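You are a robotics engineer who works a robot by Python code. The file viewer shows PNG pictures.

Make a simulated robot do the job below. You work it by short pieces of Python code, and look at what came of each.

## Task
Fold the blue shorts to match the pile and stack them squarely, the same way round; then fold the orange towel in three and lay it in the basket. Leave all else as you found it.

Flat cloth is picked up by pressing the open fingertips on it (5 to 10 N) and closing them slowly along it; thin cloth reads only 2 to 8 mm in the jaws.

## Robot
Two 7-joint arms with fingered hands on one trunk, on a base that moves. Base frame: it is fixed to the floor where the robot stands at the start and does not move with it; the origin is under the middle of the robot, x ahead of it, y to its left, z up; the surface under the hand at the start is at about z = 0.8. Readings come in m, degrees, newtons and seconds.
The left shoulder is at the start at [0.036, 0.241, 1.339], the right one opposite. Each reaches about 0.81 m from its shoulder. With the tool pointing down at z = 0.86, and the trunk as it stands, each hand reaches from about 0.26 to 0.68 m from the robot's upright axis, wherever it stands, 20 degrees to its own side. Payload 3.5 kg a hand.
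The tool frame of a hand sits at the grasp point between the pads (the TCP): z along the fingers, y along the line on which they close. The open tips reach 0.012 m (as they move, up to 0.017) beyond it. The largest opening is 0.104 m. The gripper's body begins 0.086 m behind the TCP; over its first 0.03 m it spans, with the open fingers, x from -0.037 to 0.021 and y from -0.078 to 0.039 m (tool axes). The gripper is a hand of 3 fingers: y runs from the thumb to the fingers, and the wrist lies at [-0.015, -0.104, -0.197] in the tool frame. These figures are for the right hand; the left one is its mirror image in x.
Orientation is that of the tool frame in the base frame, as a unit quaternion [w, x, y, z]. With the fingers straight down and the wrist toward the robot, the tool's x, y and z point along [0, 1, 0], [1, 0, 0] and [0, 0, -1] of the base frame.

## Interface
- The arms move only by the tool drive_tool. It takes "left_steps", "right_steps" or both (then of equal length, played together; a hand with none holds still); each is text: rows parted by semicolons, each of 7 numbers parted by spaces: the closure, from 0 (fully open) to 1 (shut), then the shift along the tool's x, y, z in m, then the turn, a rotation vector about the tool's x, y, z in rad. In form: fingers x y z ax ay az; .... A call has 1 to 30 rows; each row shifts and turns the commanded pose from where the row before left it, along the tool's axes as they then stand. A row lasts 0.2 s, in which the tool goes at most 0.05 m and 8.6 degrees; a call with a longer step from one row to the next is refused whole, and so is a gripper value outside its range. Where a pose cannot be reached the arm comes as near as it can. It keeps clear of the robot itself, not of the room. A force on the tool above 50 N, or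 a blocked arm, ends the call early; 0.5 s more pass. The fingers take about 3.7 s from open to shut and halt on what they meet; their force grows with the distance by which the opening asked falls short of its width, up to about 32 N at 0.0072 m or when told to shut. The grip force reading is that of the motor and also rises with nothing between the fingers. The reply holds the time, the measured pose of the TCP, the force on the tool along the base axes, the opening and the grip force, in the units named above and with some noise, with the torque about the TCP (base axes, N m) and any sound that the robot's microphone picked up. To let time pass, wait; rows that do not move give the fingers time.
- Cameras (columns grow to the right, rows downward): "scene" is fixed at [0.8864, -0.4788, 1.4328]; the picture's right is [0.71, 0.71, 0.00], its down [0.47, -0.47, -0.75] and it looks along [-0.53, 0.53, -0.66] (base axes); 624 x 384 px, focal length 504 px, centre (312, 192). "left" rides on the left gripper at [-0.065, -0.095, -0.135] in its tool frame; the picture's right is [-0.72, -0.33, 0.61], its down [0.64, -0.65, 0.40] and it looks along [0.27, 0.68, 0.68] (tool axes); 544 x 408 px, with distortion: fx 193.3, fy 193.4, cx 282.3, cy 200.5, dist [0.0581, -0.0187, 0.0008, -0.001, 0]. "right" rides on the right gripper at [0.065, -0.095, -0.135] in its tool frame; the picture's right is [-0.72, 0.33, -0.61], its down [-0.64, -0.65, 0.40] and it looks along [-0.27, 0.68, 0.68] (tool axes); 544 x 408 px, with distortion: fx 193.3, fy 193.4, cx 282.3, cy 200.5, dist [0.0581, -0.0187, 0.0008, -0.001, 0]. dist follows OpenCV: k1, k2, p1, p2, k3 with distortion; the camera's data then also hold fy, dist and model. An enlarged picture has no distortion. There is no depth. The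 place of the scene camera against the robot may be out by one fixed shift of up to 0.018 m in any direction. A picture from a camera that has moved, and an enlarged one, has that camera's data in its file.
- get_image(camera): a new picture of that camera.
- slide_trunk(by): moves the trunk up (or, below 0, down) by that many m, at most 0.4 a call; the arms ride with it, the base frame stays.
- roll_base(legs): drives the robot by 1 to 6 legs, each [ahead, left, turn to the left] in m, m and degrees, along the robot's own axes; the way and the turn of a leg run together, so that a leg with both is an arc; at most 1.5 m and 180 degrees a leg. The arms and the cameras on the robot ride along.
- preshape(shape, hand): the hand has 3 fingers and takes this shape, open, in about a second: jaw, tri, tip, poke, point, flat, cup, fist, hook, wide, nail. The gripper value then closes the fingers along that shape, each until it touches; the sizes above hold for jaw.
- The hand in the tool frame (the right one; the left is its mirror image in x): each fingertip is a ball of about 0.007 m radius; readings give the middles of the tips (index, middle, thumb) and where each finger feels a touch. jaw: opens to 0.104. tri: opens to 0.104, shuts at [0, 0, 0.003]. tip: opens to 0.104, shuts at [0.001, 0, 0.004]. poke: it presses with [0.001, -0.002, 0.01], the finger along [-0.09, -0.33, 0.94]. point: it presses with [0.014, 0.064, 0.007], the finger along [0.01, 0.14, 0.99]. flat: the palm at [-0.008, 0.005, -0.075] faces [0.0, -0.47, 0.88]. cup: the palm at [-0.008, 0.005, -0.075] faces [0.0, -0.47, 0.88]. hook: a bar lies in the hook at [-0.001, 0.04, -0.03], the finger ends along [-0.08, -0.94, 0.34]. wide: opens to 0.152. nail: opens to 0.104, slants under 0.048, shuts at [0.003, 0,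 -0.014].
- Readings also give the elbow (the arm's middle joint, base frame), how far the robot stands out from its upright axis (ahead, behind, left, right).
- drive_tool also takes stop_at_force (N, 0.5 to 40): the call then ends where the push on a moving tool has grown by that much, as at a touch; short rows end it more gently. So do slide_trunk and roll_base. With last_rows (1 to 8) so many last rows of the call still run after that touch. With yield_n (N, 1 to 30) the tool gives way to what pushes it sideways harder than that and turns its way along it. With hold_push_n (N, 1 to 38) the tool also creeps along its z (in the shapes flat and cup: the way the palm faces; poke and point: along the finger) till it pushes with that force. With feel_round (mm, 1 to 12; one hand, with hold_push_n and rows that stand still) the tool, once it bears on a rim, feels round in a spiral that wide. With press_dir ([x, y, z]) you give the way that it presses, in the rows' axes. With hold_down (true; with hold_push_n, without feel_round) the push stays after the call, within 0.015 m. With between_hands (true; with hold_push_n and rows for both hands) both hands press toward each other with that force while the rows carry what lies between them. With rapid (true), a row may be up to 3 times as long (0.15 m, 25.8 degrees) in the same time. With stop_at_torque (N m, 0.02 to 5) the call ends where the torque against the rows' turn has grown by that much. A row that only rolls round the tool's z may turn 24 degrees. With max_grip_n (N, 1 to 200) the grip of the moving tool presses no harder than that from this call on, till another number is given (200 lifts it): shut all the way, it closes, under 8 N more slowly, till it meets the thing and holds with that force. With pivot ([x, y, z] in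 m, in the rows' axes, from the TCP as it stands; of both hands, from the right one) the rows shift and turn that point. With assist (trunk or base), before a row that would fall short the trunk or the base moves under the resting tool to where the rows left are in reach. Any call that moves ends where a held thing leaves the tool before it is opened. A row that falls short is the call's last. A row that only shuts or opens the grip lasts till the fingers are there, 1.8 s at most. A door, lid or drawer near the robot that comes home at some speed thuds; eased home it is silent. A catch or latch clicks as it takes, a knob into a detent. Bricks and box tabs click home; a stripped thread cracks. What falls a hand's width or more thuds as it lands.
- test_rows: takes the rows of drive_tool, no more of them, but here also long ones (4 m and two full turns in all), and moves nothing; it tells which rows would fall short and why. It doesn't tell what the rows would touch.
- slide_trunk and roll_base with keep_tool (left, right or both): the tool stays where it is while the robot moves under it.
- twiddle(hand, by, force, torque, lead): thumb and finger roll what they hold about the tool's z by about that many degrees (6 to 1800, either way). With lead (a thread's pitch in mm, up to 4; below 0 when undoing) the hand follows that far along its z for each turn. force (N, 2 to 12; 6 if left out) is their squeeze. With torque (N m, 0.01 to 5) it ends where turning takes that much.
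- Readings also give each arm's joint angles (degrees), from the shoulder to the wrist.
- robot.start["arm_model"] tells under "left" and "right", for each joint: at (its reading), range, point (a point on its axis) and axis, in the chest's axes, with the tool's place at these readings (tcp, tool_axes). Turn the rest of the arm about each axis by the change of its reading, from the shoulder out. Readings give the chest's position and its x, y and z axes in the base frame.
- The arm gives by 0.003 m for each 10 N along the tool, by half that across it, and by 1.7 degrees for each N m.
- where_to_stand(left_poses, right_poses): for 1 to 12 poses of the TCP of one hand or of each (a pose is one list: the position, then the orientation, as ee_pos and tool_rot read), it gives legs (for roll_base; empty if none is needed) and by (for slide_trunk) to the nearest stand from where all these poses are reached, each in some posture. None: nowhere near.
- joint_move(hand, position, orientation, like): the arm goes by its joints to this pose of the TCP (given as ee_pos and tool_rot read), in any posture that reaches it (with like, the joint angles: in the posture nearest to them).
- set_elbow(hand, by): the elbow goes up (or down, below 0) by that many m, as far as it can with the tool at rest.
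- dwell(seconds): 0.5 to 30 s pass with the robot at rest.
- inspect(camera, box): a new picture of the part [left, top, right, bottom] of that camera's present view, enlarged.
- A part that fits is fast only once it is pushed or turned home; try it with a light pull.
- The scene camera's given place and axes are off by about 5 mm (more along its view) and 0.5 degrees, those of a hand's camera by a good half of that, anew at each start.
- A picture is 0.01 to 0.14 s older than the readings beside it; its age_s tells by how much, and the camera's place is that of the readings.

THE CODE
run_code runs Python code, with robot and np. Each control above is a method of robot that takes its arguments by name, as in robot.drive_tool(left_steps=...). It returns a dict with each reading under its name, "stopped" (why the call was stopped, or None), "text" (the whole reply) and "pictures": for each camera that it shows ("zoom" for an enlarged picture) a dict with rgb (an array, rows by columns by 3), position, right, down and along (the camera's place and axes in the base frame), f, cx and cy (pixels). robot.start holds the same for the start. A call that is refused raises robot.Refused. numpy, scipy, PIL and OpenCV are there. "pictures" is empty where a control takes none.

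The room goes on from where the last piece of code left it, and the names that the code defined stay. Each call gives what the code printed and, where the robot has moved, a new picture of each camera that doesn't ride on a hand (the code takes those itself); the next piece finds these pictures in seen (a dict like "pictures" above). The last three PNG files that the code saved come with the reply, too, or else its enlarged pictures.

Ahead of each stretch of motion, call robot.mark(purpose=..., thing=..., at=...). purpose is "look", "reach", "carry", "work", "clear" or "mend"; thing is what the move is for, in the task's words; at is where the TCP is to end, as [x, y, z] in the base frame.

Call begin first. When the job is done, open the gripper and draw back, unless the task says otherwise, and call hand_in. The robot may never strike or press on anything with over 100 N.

Request:
begin()

```text
The code runs in /workdir/runs/start0.
time: 0.0
left_ee_pos: [0.3527, 0.2083, 1.0287]
left_tool_rot: [0.0, 0.707, 0.707, 0.0]
left_ft_force: [0.0, 0.0, 0.0]
left_wrist_torque: [0.0, 0.0, 0.0]
left_width: 0.1037
left_finger_force: 0.0
left_shape: jaw
left_fingertips: [[-0.0057, 0.0583, 0.0028], [0.0117, 0.0593, 0.0041], [-0.0002, -0.0596, 0.0017]]
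left_joint angles: [1.6, 19.6, -13.9, 142.7, 6.4, -100.9, 24.3]
left_elbow: [0.059, 0.335, 1.053]
right_ee_pos: [0.4581, -0.1153, 1.0363]
right_tool_rot: [0.0, 0.707, 0.707, 0.0]
right_ft_force: [0.0, 0.0, 0.0]
right_wrist_torque: [0.0, 0.0, 0.0]
right_width: 0.1037
right_finger_force: 0.0
right_shape: jaw
right_fingertips: [[0.0063, 0.058, 0.003], [-0.0105, 0.0586, 0.0037], [-0.0009, -0.0589, 0.0023]]
right_joint angles: [30.8, 17.0, -37.5, 117.1, 8.0, -99.5, 41.3]
right_elbow: [0.195, -0.312, 1.092]
trunk travel left (down, up): [-0.435, 0.32]
robot x, y, heading: [-0.0009, 0.0007, 0.0]
stands out: [0.53, 0.24, 0.4, 0.38]
chest position: [0.0163, -0.0, 1.3404]
chest axes: [[0.999, 0.0, -0.0453], [0.0, 1.0, 0.0], [0.0453, 0.0, 0.999]]
at 0 s; pictures: scene
```

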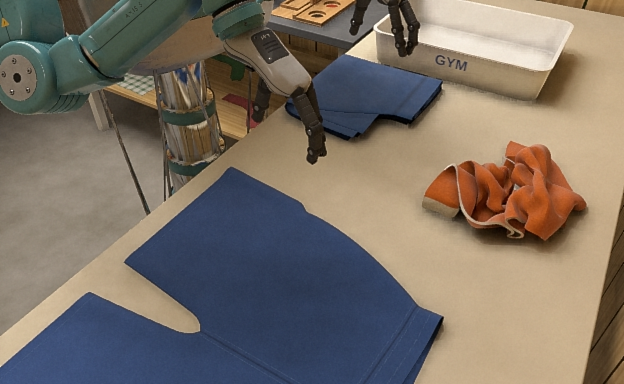

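```python
import numpy as np, cv2, json
from PIL import Image
print(robot.start.keys())
print(robot.start['arm_model'])
P={}
for c in ['scene','left','right']:
    r=robot.get_image(camera=c)
    p=r['pictures'][c]
    P[c]=p
    print(c,{k:v for k,v in p.items() if k!='rgb'})
    im=Image.fromarray(p['rgb']); im=im.resize((im.width*2,im.height*2),Image.LANCZOS); im.save(f'{c}0.png')
```

```text
dict_keys(['stopped', 'text', 'time', 'left_ee_pos', 'left_tool_rot', 'left_ft_force', 'left_wrist_torque', 'left_width', 'left_finger_force', 'left_shape', 'left_fingertips', 'left_joint angles', 'left_elbow', 'right_ee_pos', 'right_tool_rot', 'right_ft_force', 'right_wrist_torque', 'right_width', 'right_finger_force', 'right_shape', 'right_fingertips', 'right_joint angles', 'right_elbow', 'trunk travel left (down, up)', 'robot x, y, heading', 'stands out', 'chest position', 'chest axes', 'pictures', 'arm_model'])
{'left': {'at': [1.62, 19.64, -13.91, 142.65, 6.41, -100.93, 24.33], 'range': [[-66.0, 170.0], [-23.0, 147.0], [-147.0, 147.0], [2.0, 144.0], [-164.0, 164.0], [-115.0, 115.0], [-172.0, 172.0]], 'point': [[0.02, 0.1735, 0.0], [0.02, 0.2405, 0.0], [0.0224, 0.2709, -0.0852], [0.056, 0.3354, -0.2855], [0.1293, 0.3, -0.2393], [0.237, 0.2235, -0.1037], [0.2721, 0.2234, -0.1461]], 'axis': [[0.0, -1.0, 0.0], [0.9996, 0.0, 0.0283], [-0.0267, -0.3361, 0.9414], [-0.231, -0.9142, -0.333], [-0.5688, 0.4046, -0.7161], [-0.3178, -0.9112, -0.2624], [-0.637, 0.0002, 0.7708]], 'slides': [False, False, False, False, False, False, False], 'tcp': [0.3502, 0.2083, -0.2961], 'tool_axes': [[0.0002, 1.0, -0.0001], [0.999, -0.0002, 0.0449], [0.0449, -0.0001, -0.999]]}, 'right': {'at': [30.82, 17.0, -37.52, 117.05, 7.98, -99.54, 41.34], 'range': [[-66.0, 170.0], [-23.0, 147.0], [-147.0, 147.0],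 [2.0, 144.0], [-164.0, 164.0], [-115.0, 115.0], [-172.0, 172.0]], 'point': [[0.02, -0.1735, 0.0], [0.02, -0.2405, 0.0], [0.0643, -0.267, -0.0743], [0.1899, -0.312, -0.2404], [0.254, -0.2538, -0.2047], [0.342, -0.1304, -0.0913], [0.3771, -0.1304, -0.1337]], 'axis': [[0.0, -1.0, 0.0], [-0.8588, 0.0, -0.5123], [0.4899, -0.2923, -0.8213], [0.4043, -0.7585, 0.5111], [0.465, 0.6517, 0.5992], [0.5097, -0.7505, 0.4207], [0.6368, 0.0002, -0.7711]], 'slides': [False, False, False, False, False, False, False], 'tcp': [0.4552, -0.1153, -0.2837], 'tool_axes': [[-0.0004, 1.0, -0.0001], [0.999, 0.0004, 0.0445], [0.0445, -0.0001, -0.999]]}}
scene {'position': array([ 0.8864, -0.4788,  1.4328]), 'right': array([0.7082, 0.706 , 0.    ]), 'down': array([ 0.4667, -0.4681, -0.7504]), 'along': array([-0.5298,  0.5314, -0.661 ]), 'f': 503.7, 'cx': 312.0, 'cy': 192.0, 'age_s': 0.053}
left {'position': array([0.2576, 0.1441, 1.1628]), 'right': array([-0.3262, -0.719 , -0.6136]), 'down': array([-0.6543,  0.6402, -0.4025]), 'along': array([ 0.6824,  0.2702, -0.6793]), 'f': 193.3, 'cx': 282.3, 'cy': 200.5, 'fy': 193.4, 'dist': array([ 0.0581, -0.0187,  0.0008, -0.001 ,  0.    ]), 'model': 'radial', 'age_s': 0.022}
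right {'position': array([ 0.3643, -0.0518,  1.1714]), 'right': array([ 0.3289, -0.7193,  0.6119]), 'down': array([-0.6523, -0.6416, -0.4036]), 'along': array([ 0.6829, -0.2664, -0.6802]), 'f': 193.3, 'cx': 282.3, 'cy': 200.5, 'fy': 193.4, 'dist': array([ 0.0581, -0.0187,  0.0008, -0.001 ,  0.    ]), 'model': 'radial', 'age_s': 0.022}
at 0 s; pictures: scene0.png, left0.png, right0.png
```

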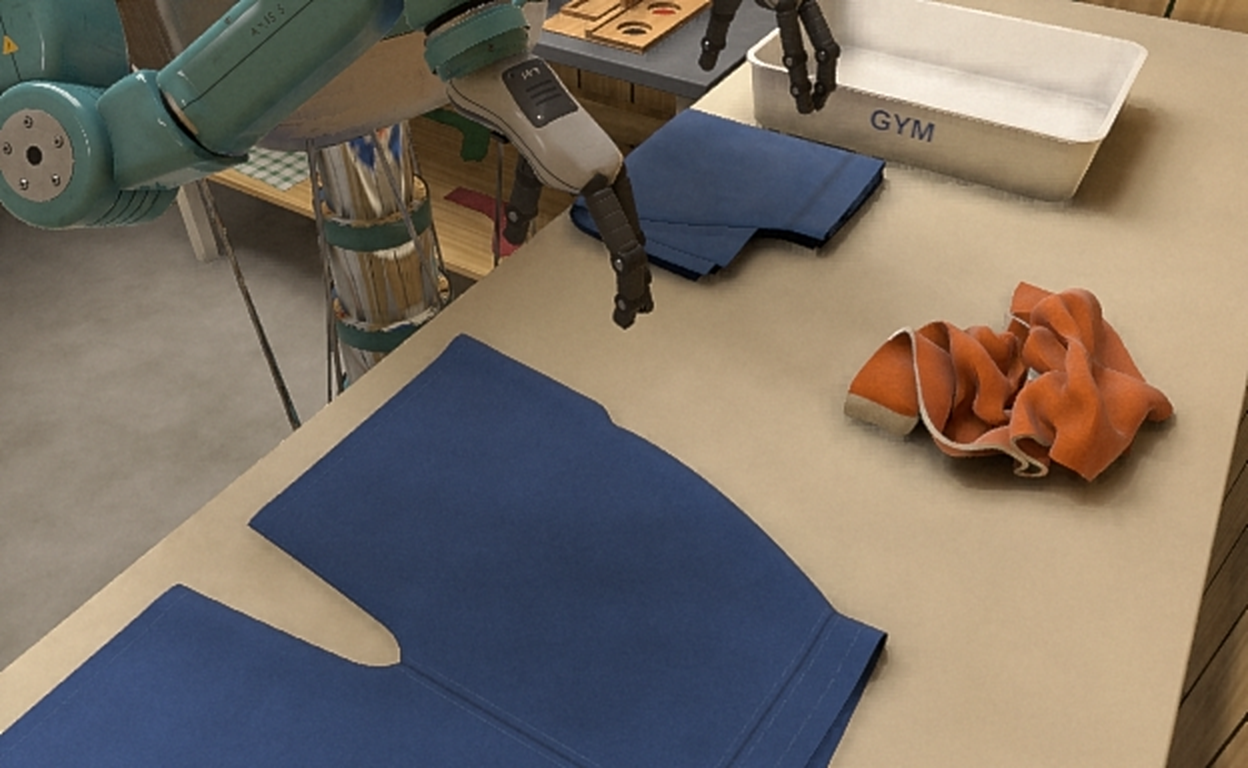

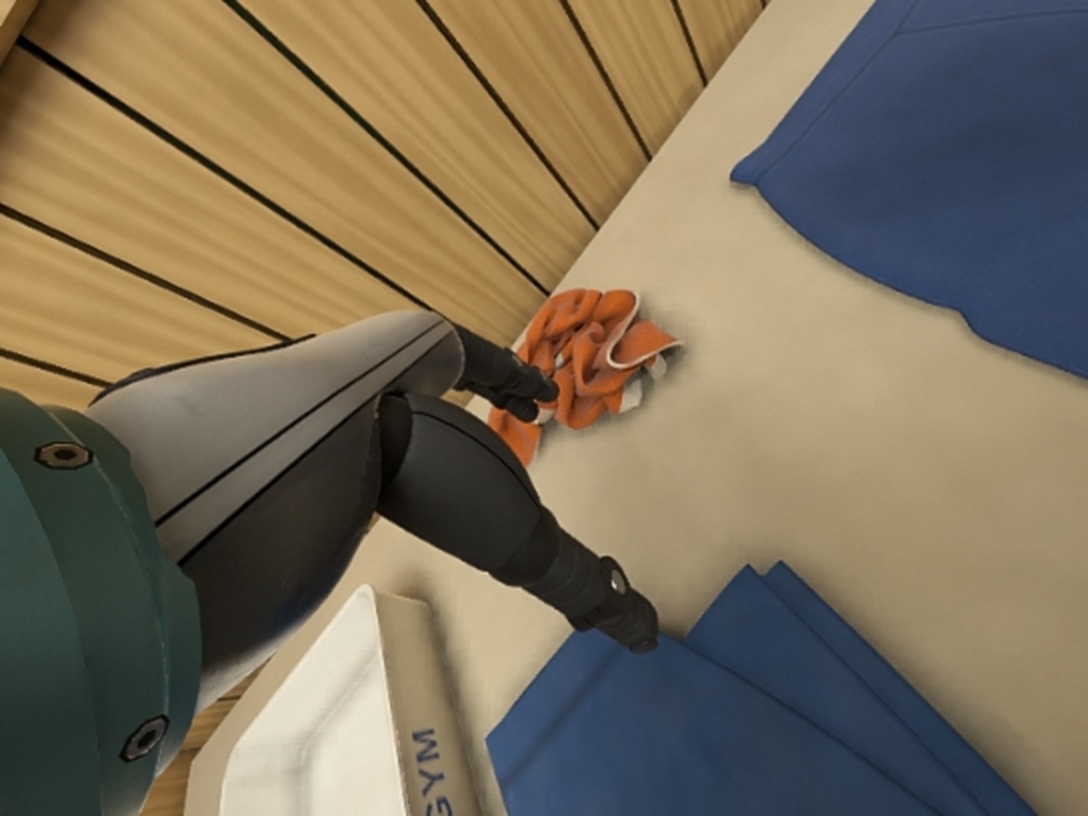

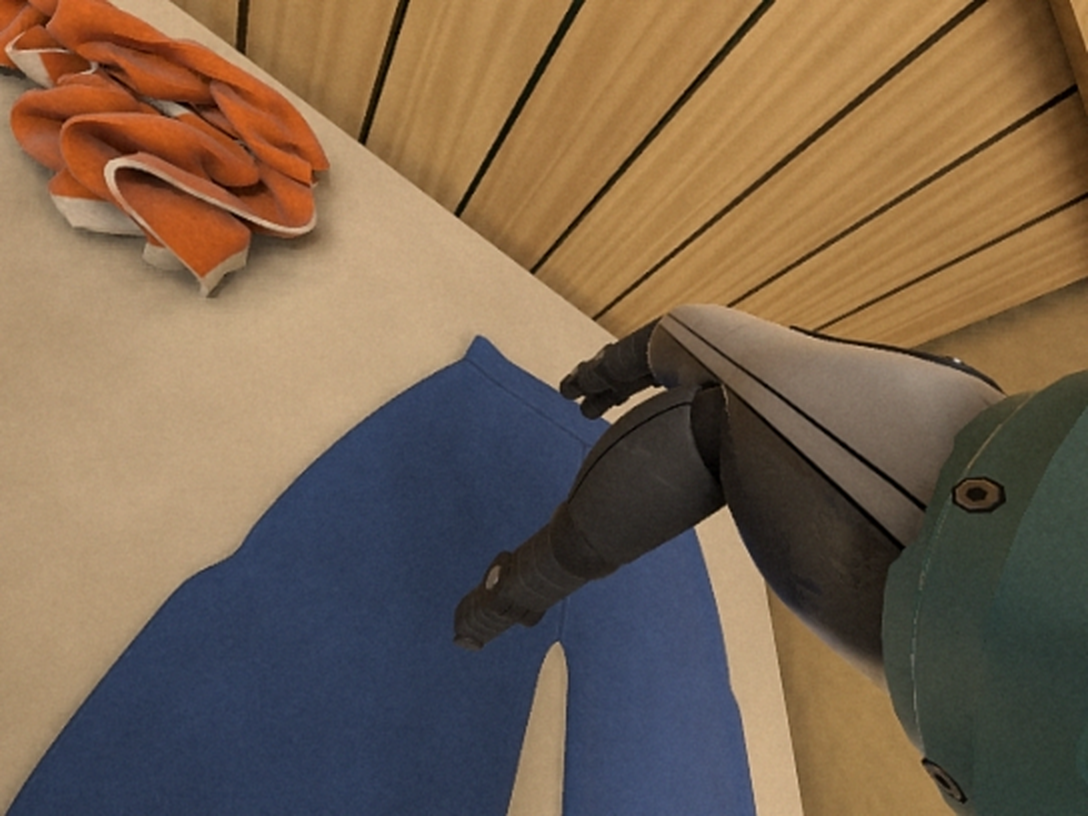

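```python
def proj(p,X):
    X=np.asarray(X,float)
    d=X-p['position']
    x=d@p['right']; y=d@p['down']; z=d@p['along']
    zz=np.where(z>1e-3,z,np.nan)
    a=x/zz; b=y/zz
    if 'dist' in p and p['dist'] is not None:
        k1,k2,p1,p2,k3=p['dist']; r2=a*a+b*b
        r2=np.where(r2<4.0,r2,np.nan)
        s=1+k1*r2+k2*r2**2+k3*r2**3
        a,b=a*s+2*p1*a*b+p2*(r2+2*a*a), b*s+p1*(r2+2*b*b)+2*p2*a*b
    return np.stack([p['cx']+p['f']*a,p['cy']+p.get('fy',p['f'])*b],-1)
def ray(p,u,v):
    if 'dist' in p and p['dist'] is not None:
        K=np.array([[p['f'],0,p['cx']],[0,p.get('fy',p['f']),p['cy']],[0,0,1]])
        a,b=cv2.undistortPointsIter(np.array([[[u,v]]],float),K,np.array(p['dist'],float),None,None,(3,100,1e-9))[0,0]
    else:
        a=(u-p['cx'])/p['f']; b=(v-p['cy'])/p.get('fy',p['f'])
    d=a*p['right']+b*p['down']+p['along']
    return d/np.linalg.norm(d)
def hit(p,u,v,z=0.8):
    d=ray(p,u,v); t=(z-p['position'][2])/d[2]
    return p['position']+t*d
def tri(*obs):
    A=np.zeros((3,3));b=np.zeros(3)
    for p,u,v in obs:
        d=ray(p,u,v);M=np.eye(3)-np.outer(d,d);A+=M;b+=M@p['position']
    X=np.linalg.solve(A,b)
    return X,[np.round(proj(p,X)-[u,v],1) for p,u,v in obs]
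def top(p,z=0.8,xr=(0.1,1.0),yr=(-0.9,0.7),s=800,grid=0.1,name=None):
    xs=xr[1]-np.arange(int((xr[1]-xr[0])*s))/s
    ys=yr[1]-np.arange(int((yr[1]-yr[0])*s))/s
    Y,X=np.meshgrid(ys,xs)
    uv=proj(p,np.stack([X,Y,np.full_like(X,z)],-1))
    uv=np.nan_to_num(uv,nan=-10).astype(np.float32)
    im=cv2.remap(p['rgb'],uv[...,0],uv[...,1],cv2.INTER_CUBIC)
    if grid:
        ov=im.copy()
        for x in np.arange(np.ceil(xr[0]/grid)*grid,xr[1],grid):
            r=int(round((xr[1]-x)*s)); cv2.line(ov,(0,r),(im.shape[1],r),(0,255,0),1); cv2.putText(im,f'{x:.2f}',(2,r-2),0,0.4,(255,255,0),1);cv2.putText(ov,f'{x:.2f}',(2,r-2),0,0.4,(255,255,0),1)
        for y in np.arange(np.ceil(yr[0]/grid)*grid,yr[1],grid):
            c=int(round((yr[1]-y)*s)); cv2.line(ov,(c,0),(c,im.shape[0]),(0,255,0),1); cv2.putText(im,f'{y:.2f}',(c+2,12),0,0.4,(255,255,0),1);cv2.putText(ov,f'{y:.2f}',(c+2,12),0,0.4,(255,255,0),1)
        im=cv2.addWeighted(im,0.75,ov,0.25,0)
    if name: Image.fromarray(im).save(name)
    return im
for c in P: top(P[c],name=f'top_{c}.png')
```

```text
at 0 s; pictures: top_scene.png, top_left.png, top_right.png
```

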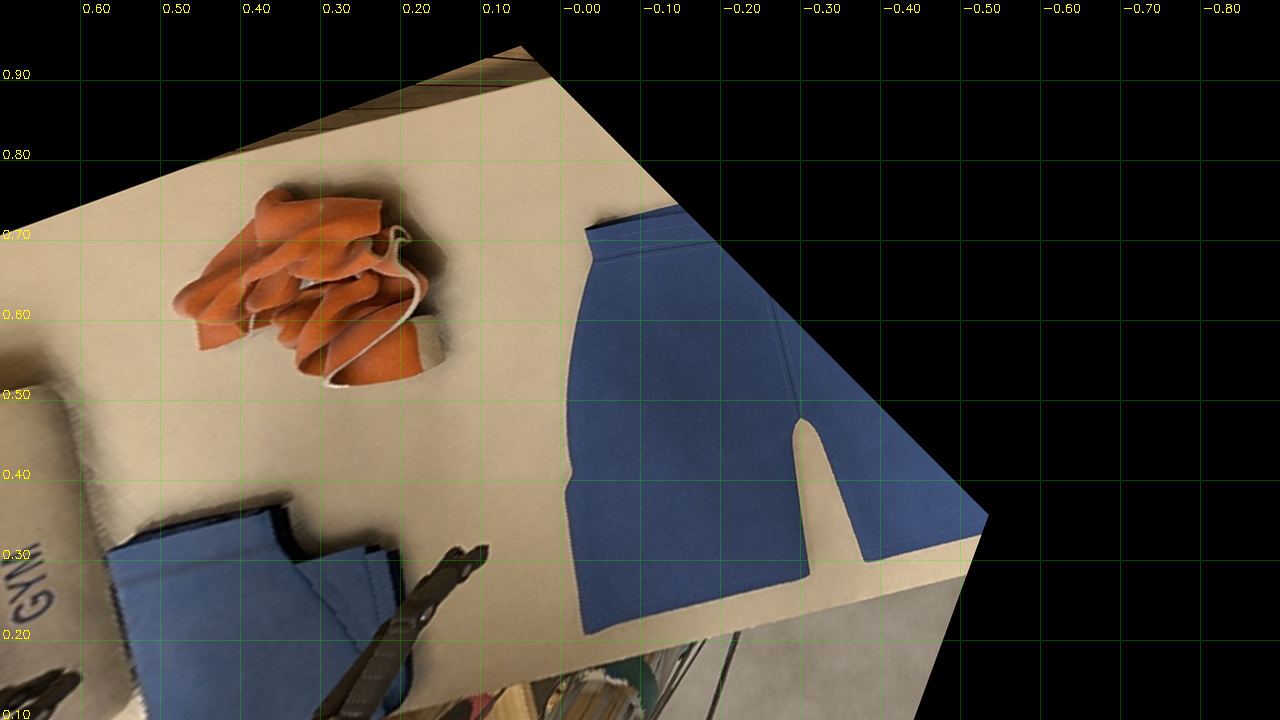

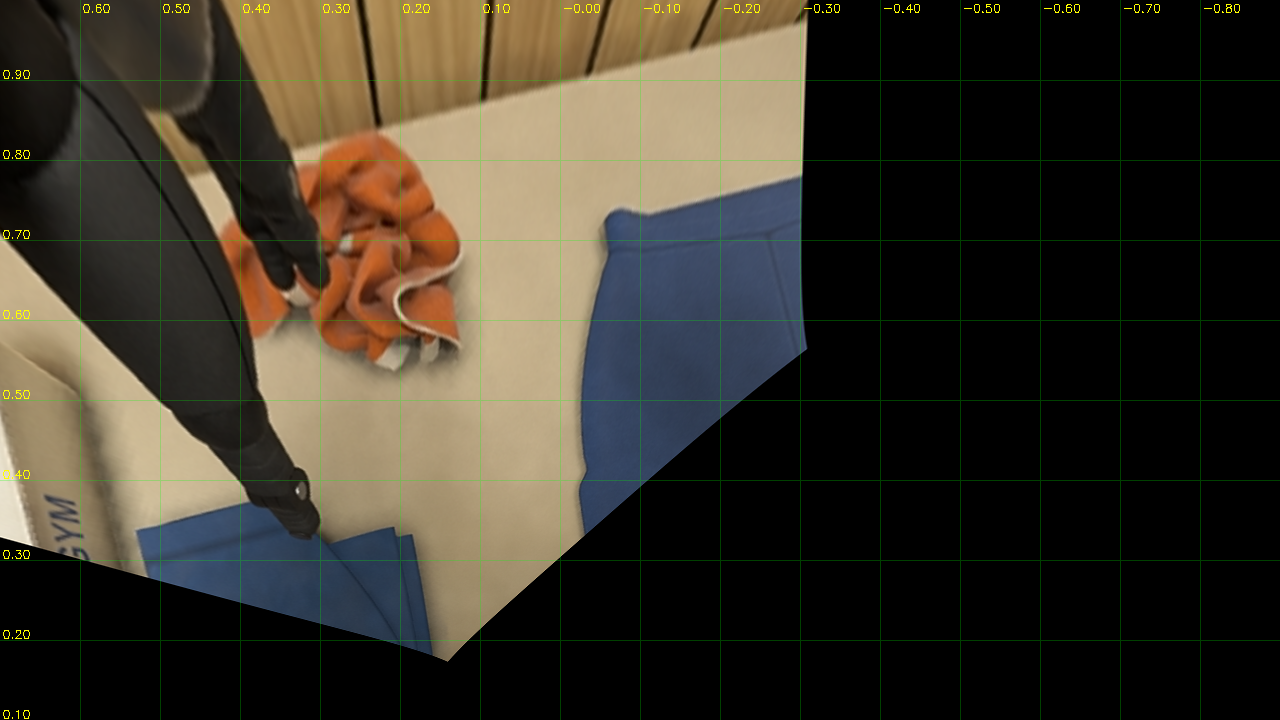

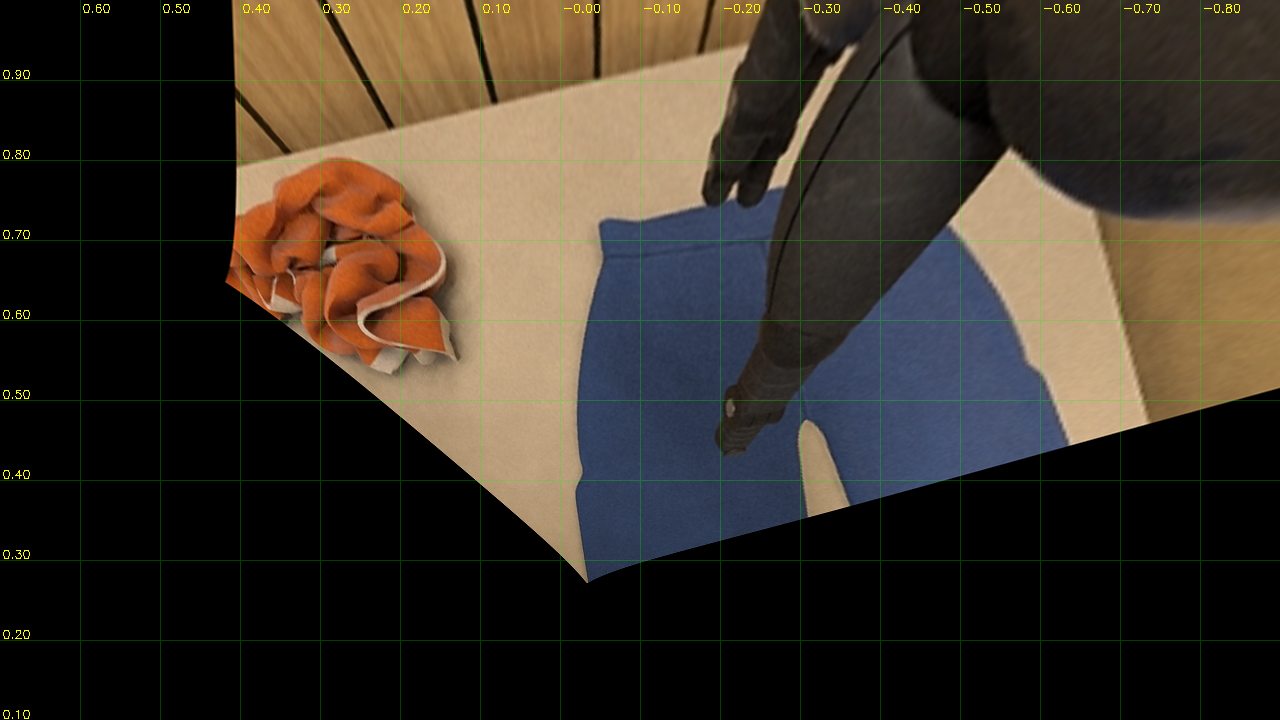

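```python
Z={}
def zoom(cam,box,name):
    r=robot.inspect(camera=cam,box=box)
    p=r['pictures']['zoom']; Z[name]=p
    Image.fromarray(p['rgb']).save(name+'.png')
    print(name,p['rgb'].shape,{k:v for k,v in p.items() if k!='rgb'})
    return p
zoom('scene',[275,35,455,155],'pile_s')
zoom('scene',[410,125,600,255],'towel_s')
zoom('left',[220,260,544,408],'pile_l')
```

```text
pile_s (384, 624, 3) {'position': array([ 0.8864, -0.4788,  1.4328]), 'right': array([0.7082, 0.706 , 0.    ]), 'down': array([ 0.4667, -0.4681, -0.7504]), 'along': array([-0.5298,  0.5314, -0.661 ]), 'f': 1611.7, 'cx': 142.4, 'cy': 502.4, 'age_s': 0.053}
towel_s (384, 624, 3) {'position': array([ 0.8864, -0.4788,  1.4328]), 'right': array([0.7082, 0.706 , 0.    ]), 'down': array([ 0.4667, -0.4681, -0.7504]), 'along': array([-0.5298,  0.5314, -0.661 ]), 'f': 1487.7, 'cx': -258.1, 'cy': 197.9, 'age_s': 0.053}
pile_l (410, 544, 3) {'position': array([0.2576, 0.1441, 1.1628]), 'right': array([-0.3262, -0.719 , -0.6136]), 'down': array([-0.6543,  0.6402, -0.4025]), 'along': array([ 0.6824,  0.2702, -0.6793]), 'f': 327.0, 'cx': 104.0, 'cy': 45.0, 'age_s': 0.022}
at 0 s; pictures: pile_s.png, towel_s.png, pile_l.png
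```

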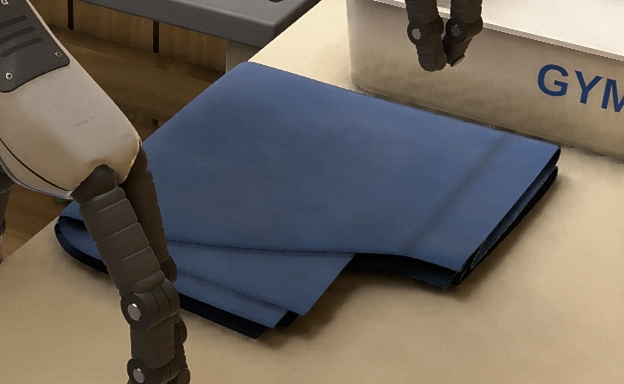

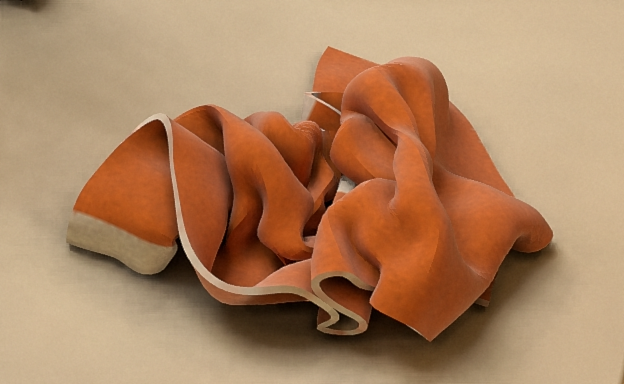

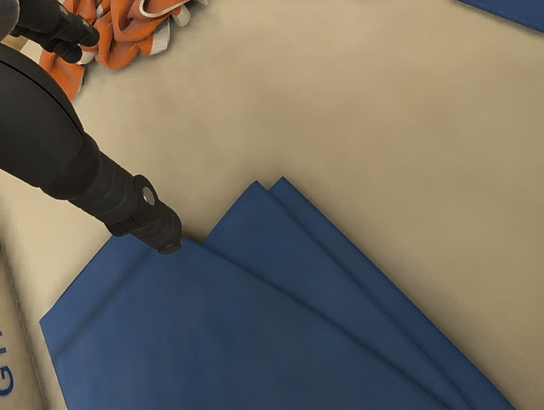

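```python
def mosaic(cam,box,k=4):
    # high-res mosaic of the scene cam; returns pseudo-camera
    l,t,r,b=box
    base=robot.get_image(camera=cam)['pictures'][cam]
    W=int((r-l)*k);H=int((b-t)*k)
    f=base['f']*k; cx=(base['cx']-l)*k; cy=(base['cy']-t)*k
    out=np.zeros((H,W,3),np.float32); wt=np.zeros((H,W,1),np.float32)
    h0,w0=base['rgb'].shape[:2]
    tw,th=w0/k,h0/k
    nx=int(np.ceil((r-l)/(tw*0.92)));ny=int(np.ceil((b-t)/(th*0.92)))
    U,V=np.meshgrid(np.arange(W),np.arange(H))
    for i in range(nx):
        for j in range(ny):
            x0=l+(r-l-tw)*(i/(nx-1) if nx>1 else .5); y0=t+(b-t-th)*(j/(ny-1) if ny>1 else .5)
            x0=min(max(x0,0),w0-tw); y0=min(max(y0,0),h0-th)
            z=robot.inspect(camera=cam,box=[int(x0),int(y0),int(x0+tw),int(y0+th)])['pictures']['zoom']
            mx=((U-cx)/f*z['f']+z['cx']).astype(np.float32); my=((V-cy)/f*z['f']+z['cy']).astype(np.float32)
            hh,ww=z['rgb'].shape[:2]
            w=np.clip(np.minimum(np.minimum(mx,ww-1-mx),np.minimum(my,hh-1-my)),0,20)[...,None]
            out+=w*cv2.remap(z['rgb'],mx,my,cv2.INTER_CUBIC,borderMode=cv2.BORDER_REPLICATE); wt+=w
    rgb=np.clip(out/np.maximum(wt,1e-6),0,255).astype(np.uint8)
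    return dict(rgb=rgb,position=base['position'],right=base['right'],down=base['down'],along=base['along'],f=f,cx=cx,cy=cy)
mp=mosaic('scene',[270,40,460,150],k=6)
im=(255*(mp['rgb']/255.)**0.6).astype(np.uint8)
Image.fromarray(im).save('pile_m.png')
mt=mosaic('scene',[410,125,600,255],k=6)
Image.fromarray(mt['rgb']).save('towel_m.png')
mb=mosaic('scene',[340,0,624,120],k=4)
Image.fromarray(mb['rgb']).save('basket_m.png')
```

```text
at 0 s; pictures: pile_m.png, towel_m.png, basket_m.png
```

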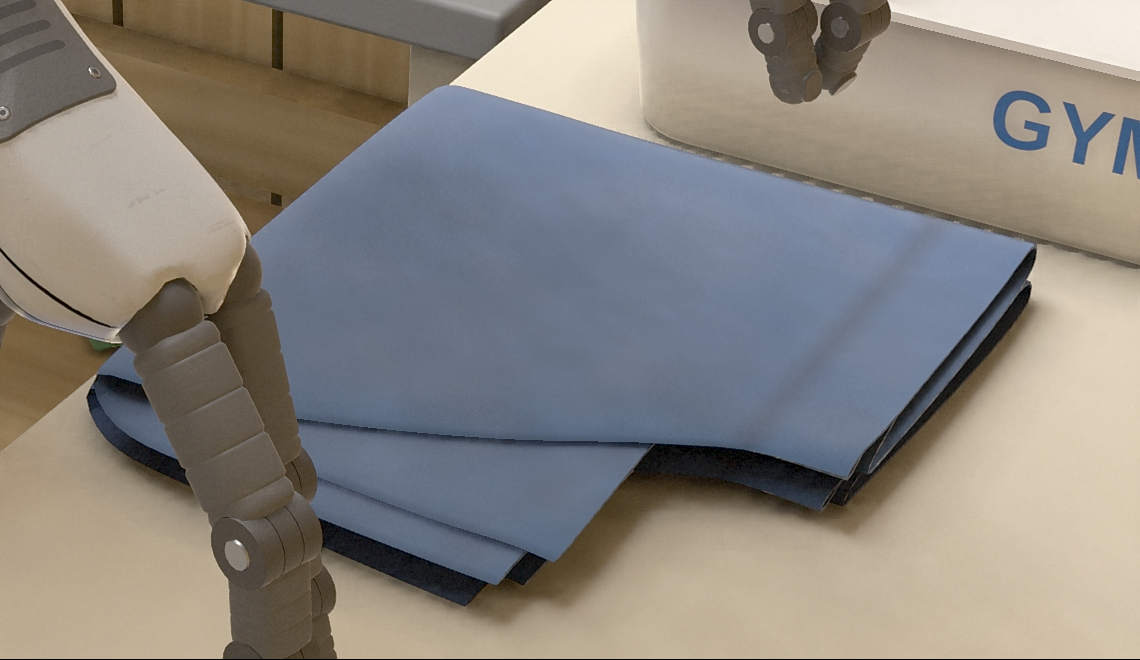

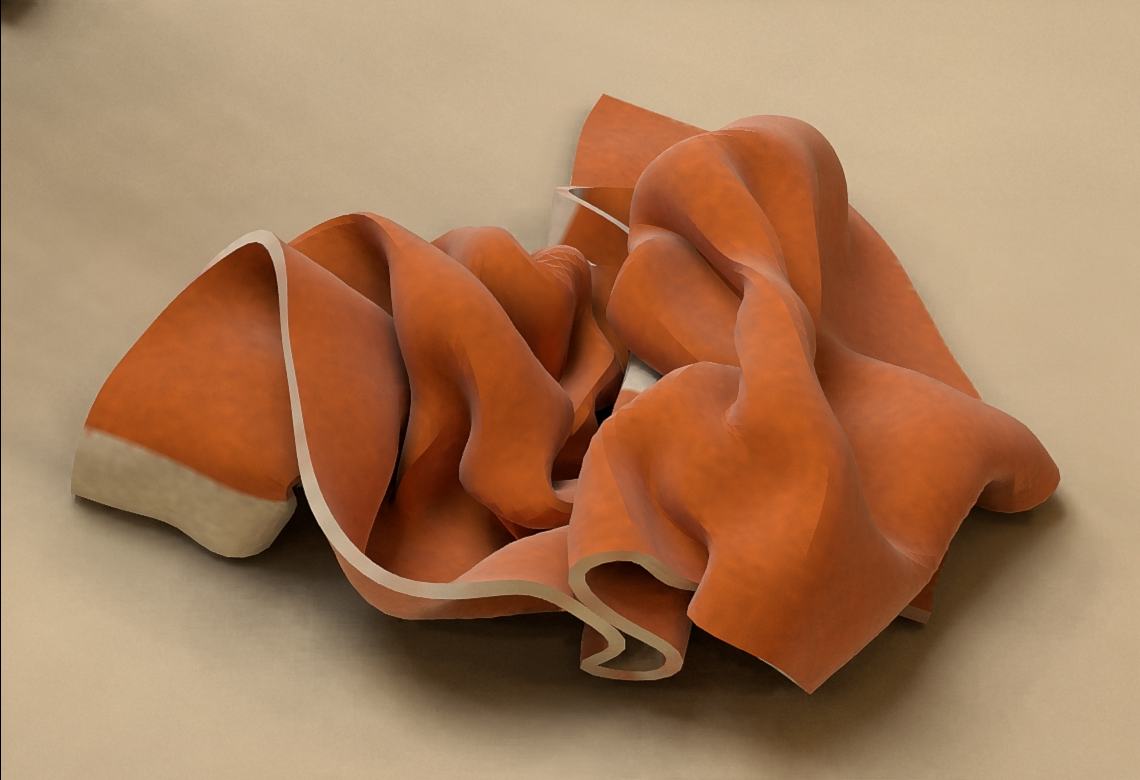

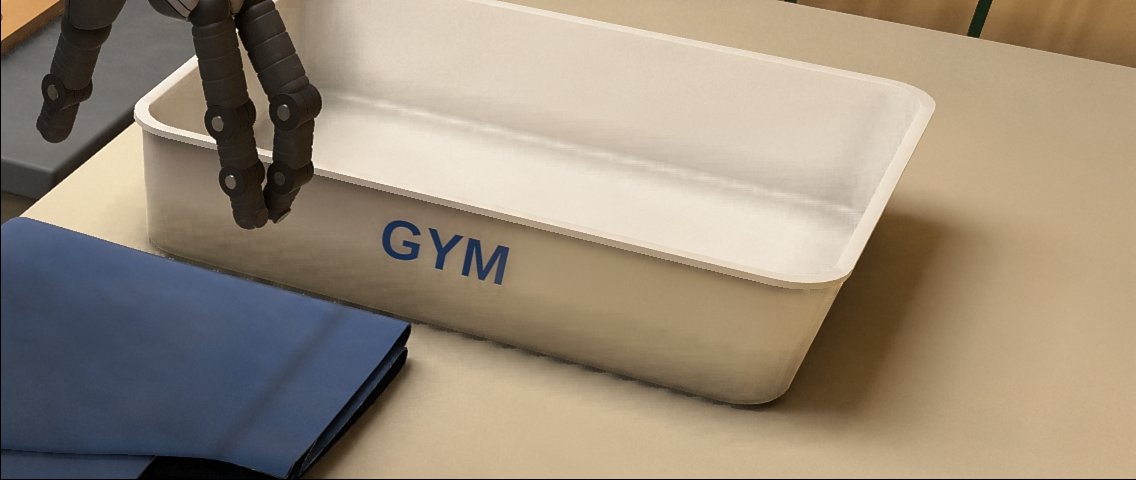

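```python
import time
def sv(p,name,g=0.7,k=1):
    im=Image.fromarray((255*(p['rgb']/255.)**g).astype(np.uint8))
    if k!=1: im=im.resize((int(im.width*k),int(im.height*k)),Image.LANCZOS)
    im.save(name)
mw=mosaic('scene',[330,270,490,384],k=6); sv(mw,'waist_m.png',0.6)
mh=mosaic('scene',[60,150,330,350],k=4); sv(mh,'hem_m.png',0.6)
mr=mosaic('right',[0,0,190,160],k=6); sv(mr,'towel_r.png',0.8)
```

```text
at 0 s; pictures: waist_m.png, hem_m.png, towel_r.png
```

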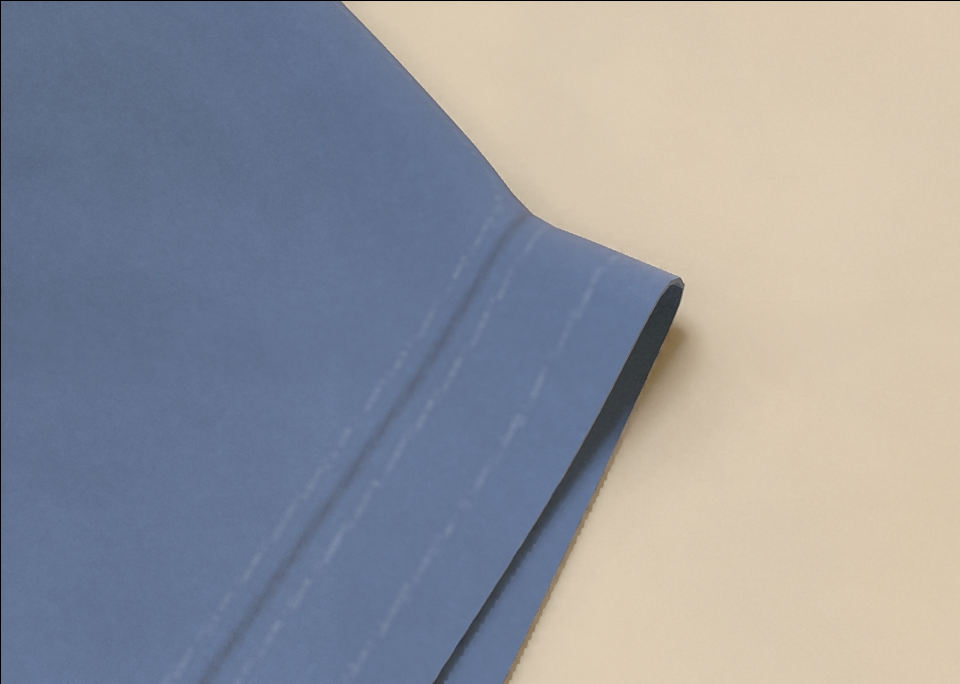

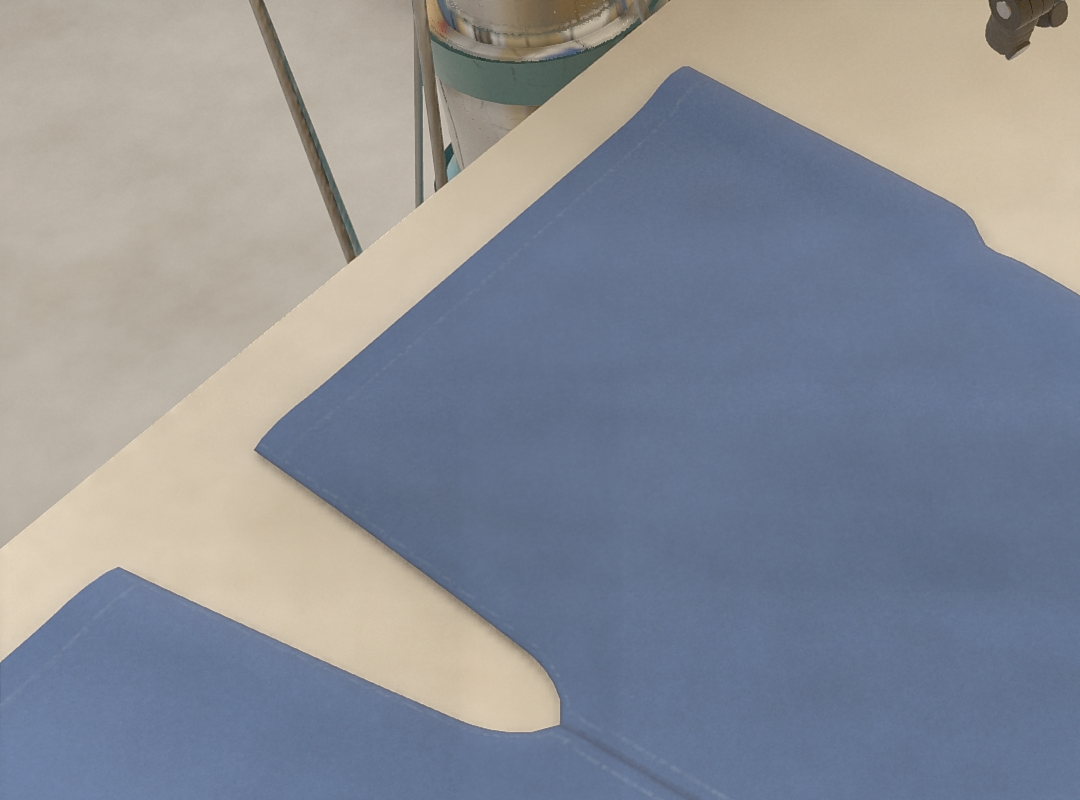

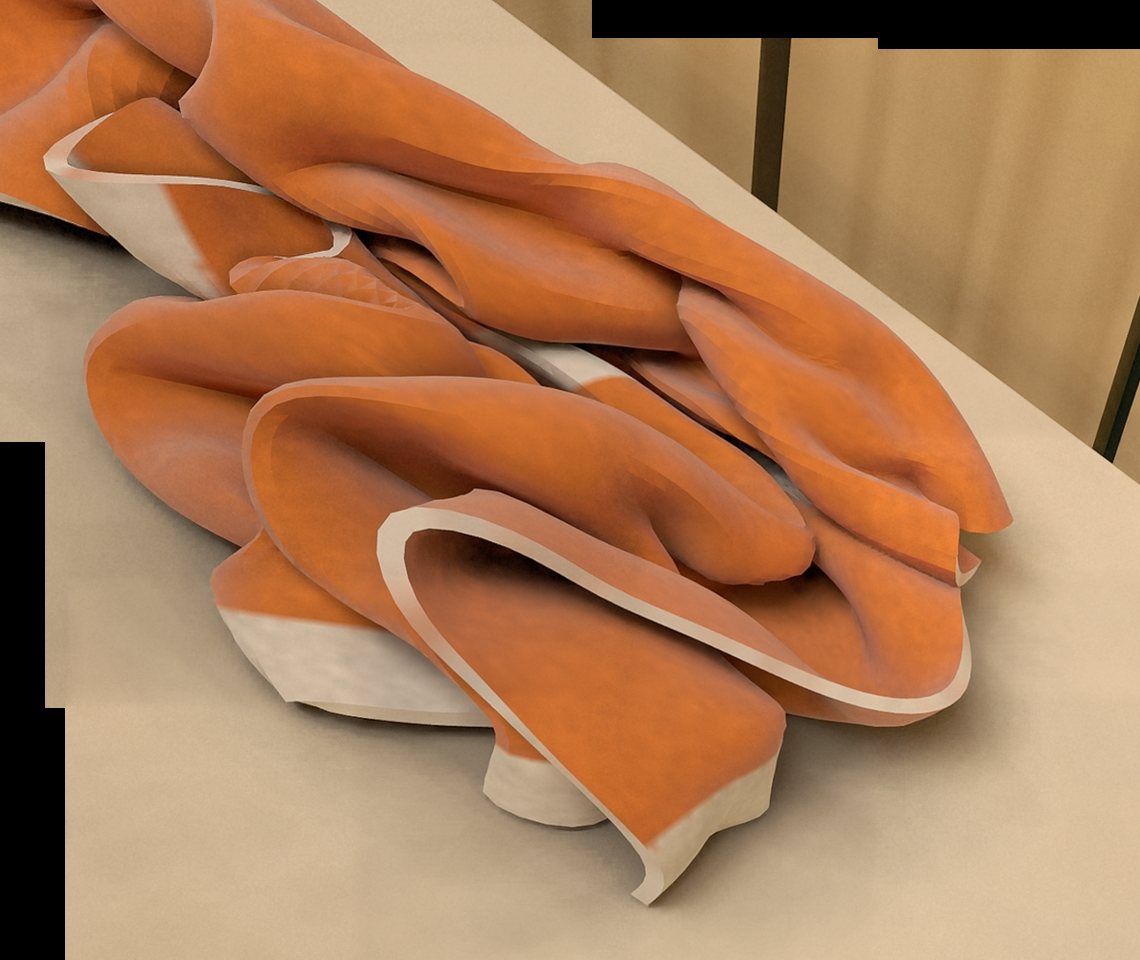

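```python
ml=mosaic('left',[230,130,420,330],k=5); sv(ml,'l_m.png',0.7)
mr2=mosaic('right',[70,150,330,350],k=4); sv(mr2,'r_m.png',0.7)
ml2=mosaic('left',[340,40,520,190],k=5); sv(ml2,'l_m2.png',0.7)
```

```text
at 0 s; pictures: l_m.png, r_m.png, l_m2.png
```

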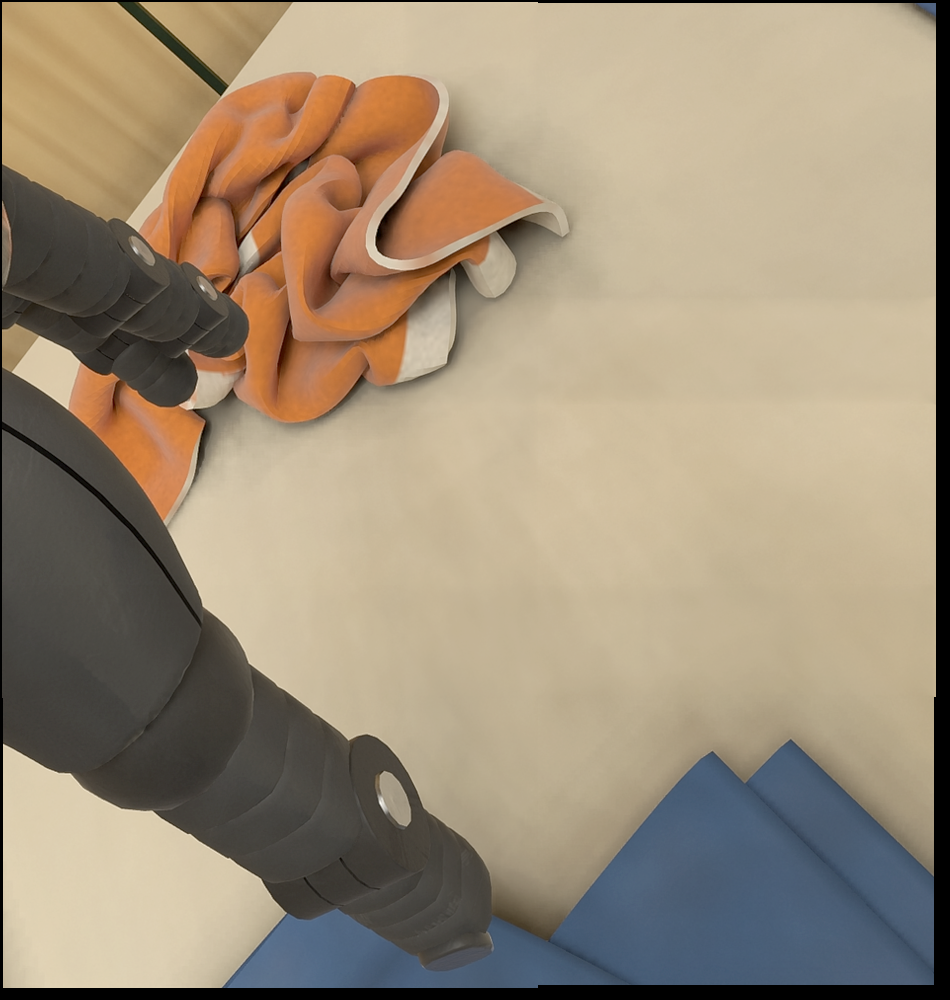

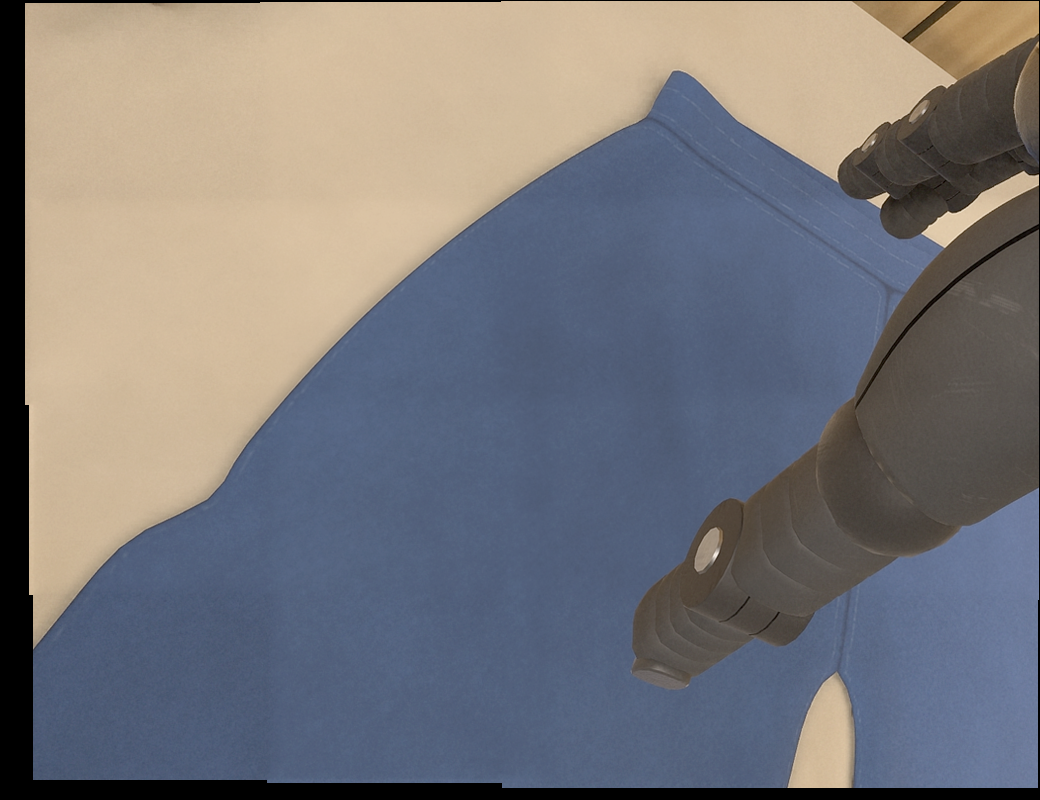

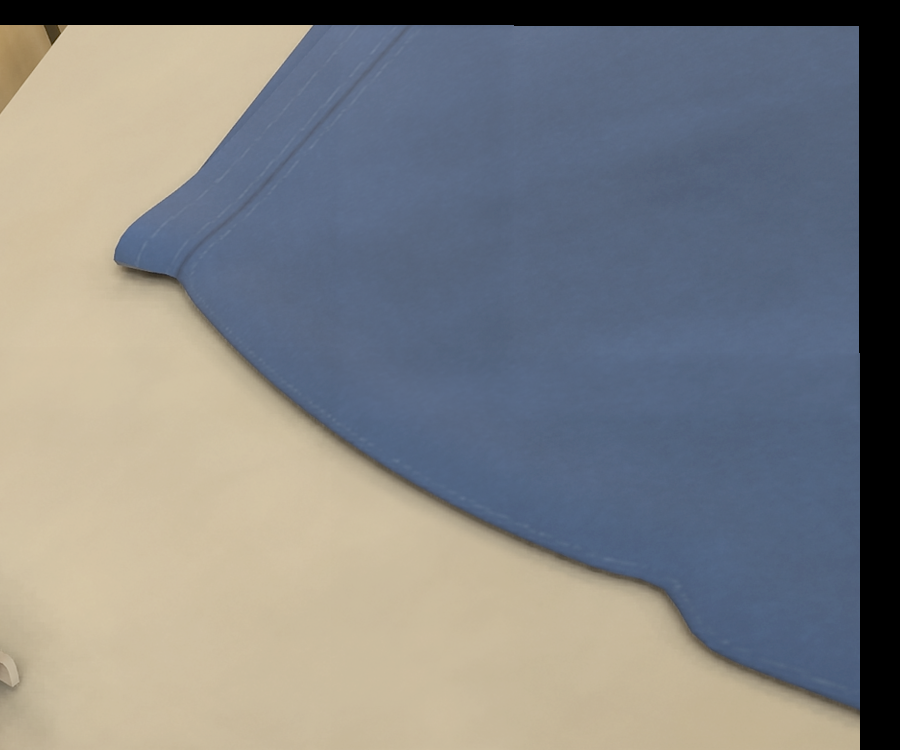

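```python
from scipy.optimize import least_squares
from scipy.spatial.transform import Rotation as Rot
def adj(p,dp,dr):
    q=dict(p); R=Rot.from_rotvec(dr).as_matrix()
    q['position']=np.array(p['position'])+dp
    for k in ['right','down','along']: q[k]=R@np.array(p[k])
    return q
obs={
 'C1':[('s',mt,72,496),('r',mr,648,905),('l',ml,568,233)],
 'crotch':[('s',mh,560,724),('r',mr2,836,672)],
 'notch':[('s',mh,986,246),('r',mr2,212,496),('l',ml2,666,588)],
 'wseam':[('s',mw,530,213),('r',mr2,648,116),('l',ml2,178,277)],
 'ph1':[('s',mp,557,560),('l',ml,712,751)],
 'ph2':[('s',mp,501,584),('l',ml,790,739)],
 'pw':[('s',mp,1034,245),('l',Z['pile_l'],40,321)],
 'C4':[('s',mt,556,187),('r',mr,44,160)],
}
names=list(obs)
X0=np.array([tri(*[(o[1],o[2],o[3]) for o in obs[n]])[0] for n in names])
for n,x in zip(names,X0): print(n,x.round(4))
def res(v):
    c={'s':v[0:6],'l':v[6:12],'r':v[12:18]}; X=v[18:].reshape(-1,3); out=[]
    for n,x in zip(names,X):
        for k,p,u,vv in obs[n]:
            q=adj(p,c[k][:3],c[k][3:]); out+=list((proj(q,x)-[u,vv])/(3 if n not in('notch','C4') else 6))
    out+=list(c['s'][:3]/0.012)+list(c['s'][3:]/0.008)
    for k in 'lr': out+=list(c[k][:3]/0.002)+list(c[k][3:]/0.004)
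    return np.array(out)
s=least_squares(res,np.r_[np.zeros(18),X0.ravel()])
print(s.x[:18].reshape(3,6).round(4), s.cost)
for n,x in zip(names,s.x[18:].reshape(-1,3)): print(n,x.round(4))
CS=s.x[:6].copy()
S=lambda p: adj(p,CS[:3],CS[3:])
def Rq(q): return Rot.from_quat([q[1],q[2],q[3],q[0]]).as_matrix()
st=robot.start
im=Image.fromarray(P['scene']['rgb']).resize((624*3,384*3),Image.LANCZOS); im=np.array(im)
for h in ['left','right']:
    for t in st[h+'_fingertips']:
        X=np.array(st[h+'_ee_pos'])+Rq(st[h+'_tool_rot'])@np.array(t)
        for cam,col in [(P['scene'],(255,0,0)),(S(P['scene']),(0,255,0))]:
            uv=(proj(cam,X)+0.5)*3-0.5; cv2.circle(im,tuple(int(round(a)) for a in uv),3,col,-1)
Image.fromarray(im[:560,700:1350]).resize((1300,1120)).save('tips.png')
```

```text
C1 [0.5505 0.1316 0.8003]
crotch [ 0.4774 -0.3028  0.802 ]
notch [ 0.4109 -0.0263  0.8072]
wseam [ 0.6753 -0.0529  0.8068]
ph1 [0.3405 0.2093 0.8253]
ph2 [0.3331 0.1883 0.8224]
pw [0.3348 0.5151 0.8222]
C4 [0.5961 0.3357 0.8324]
[[-0.0055 -0.0054 -0.0054 -0.0002 -0.0009  0.0071]
 [ 0.0001  0.0003 -0.0001  0.0006  0.0002 -0.0005]
 [ 0.     -0.0002  0.0003 -0.0008 -0.0001 -0.0005]] 1.3290235755536053
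C1 [0.5469 0.1278 0.8003]
crotch [ 0.4761 -0.3096  0.7985]
notch [ 0.4092 -0.0301  0.8035]
wseam [ 0.6726 -0.0558  0.8062]
ph1 [0.3361 0.2045 0.8221]
ph2 [0.3287 0.1836 0.8185]
pw [0.3306 0.5007 0.8273]
C4 [0.5894 0.322  0.8376]
at 0 s; pictures: tips.png
```

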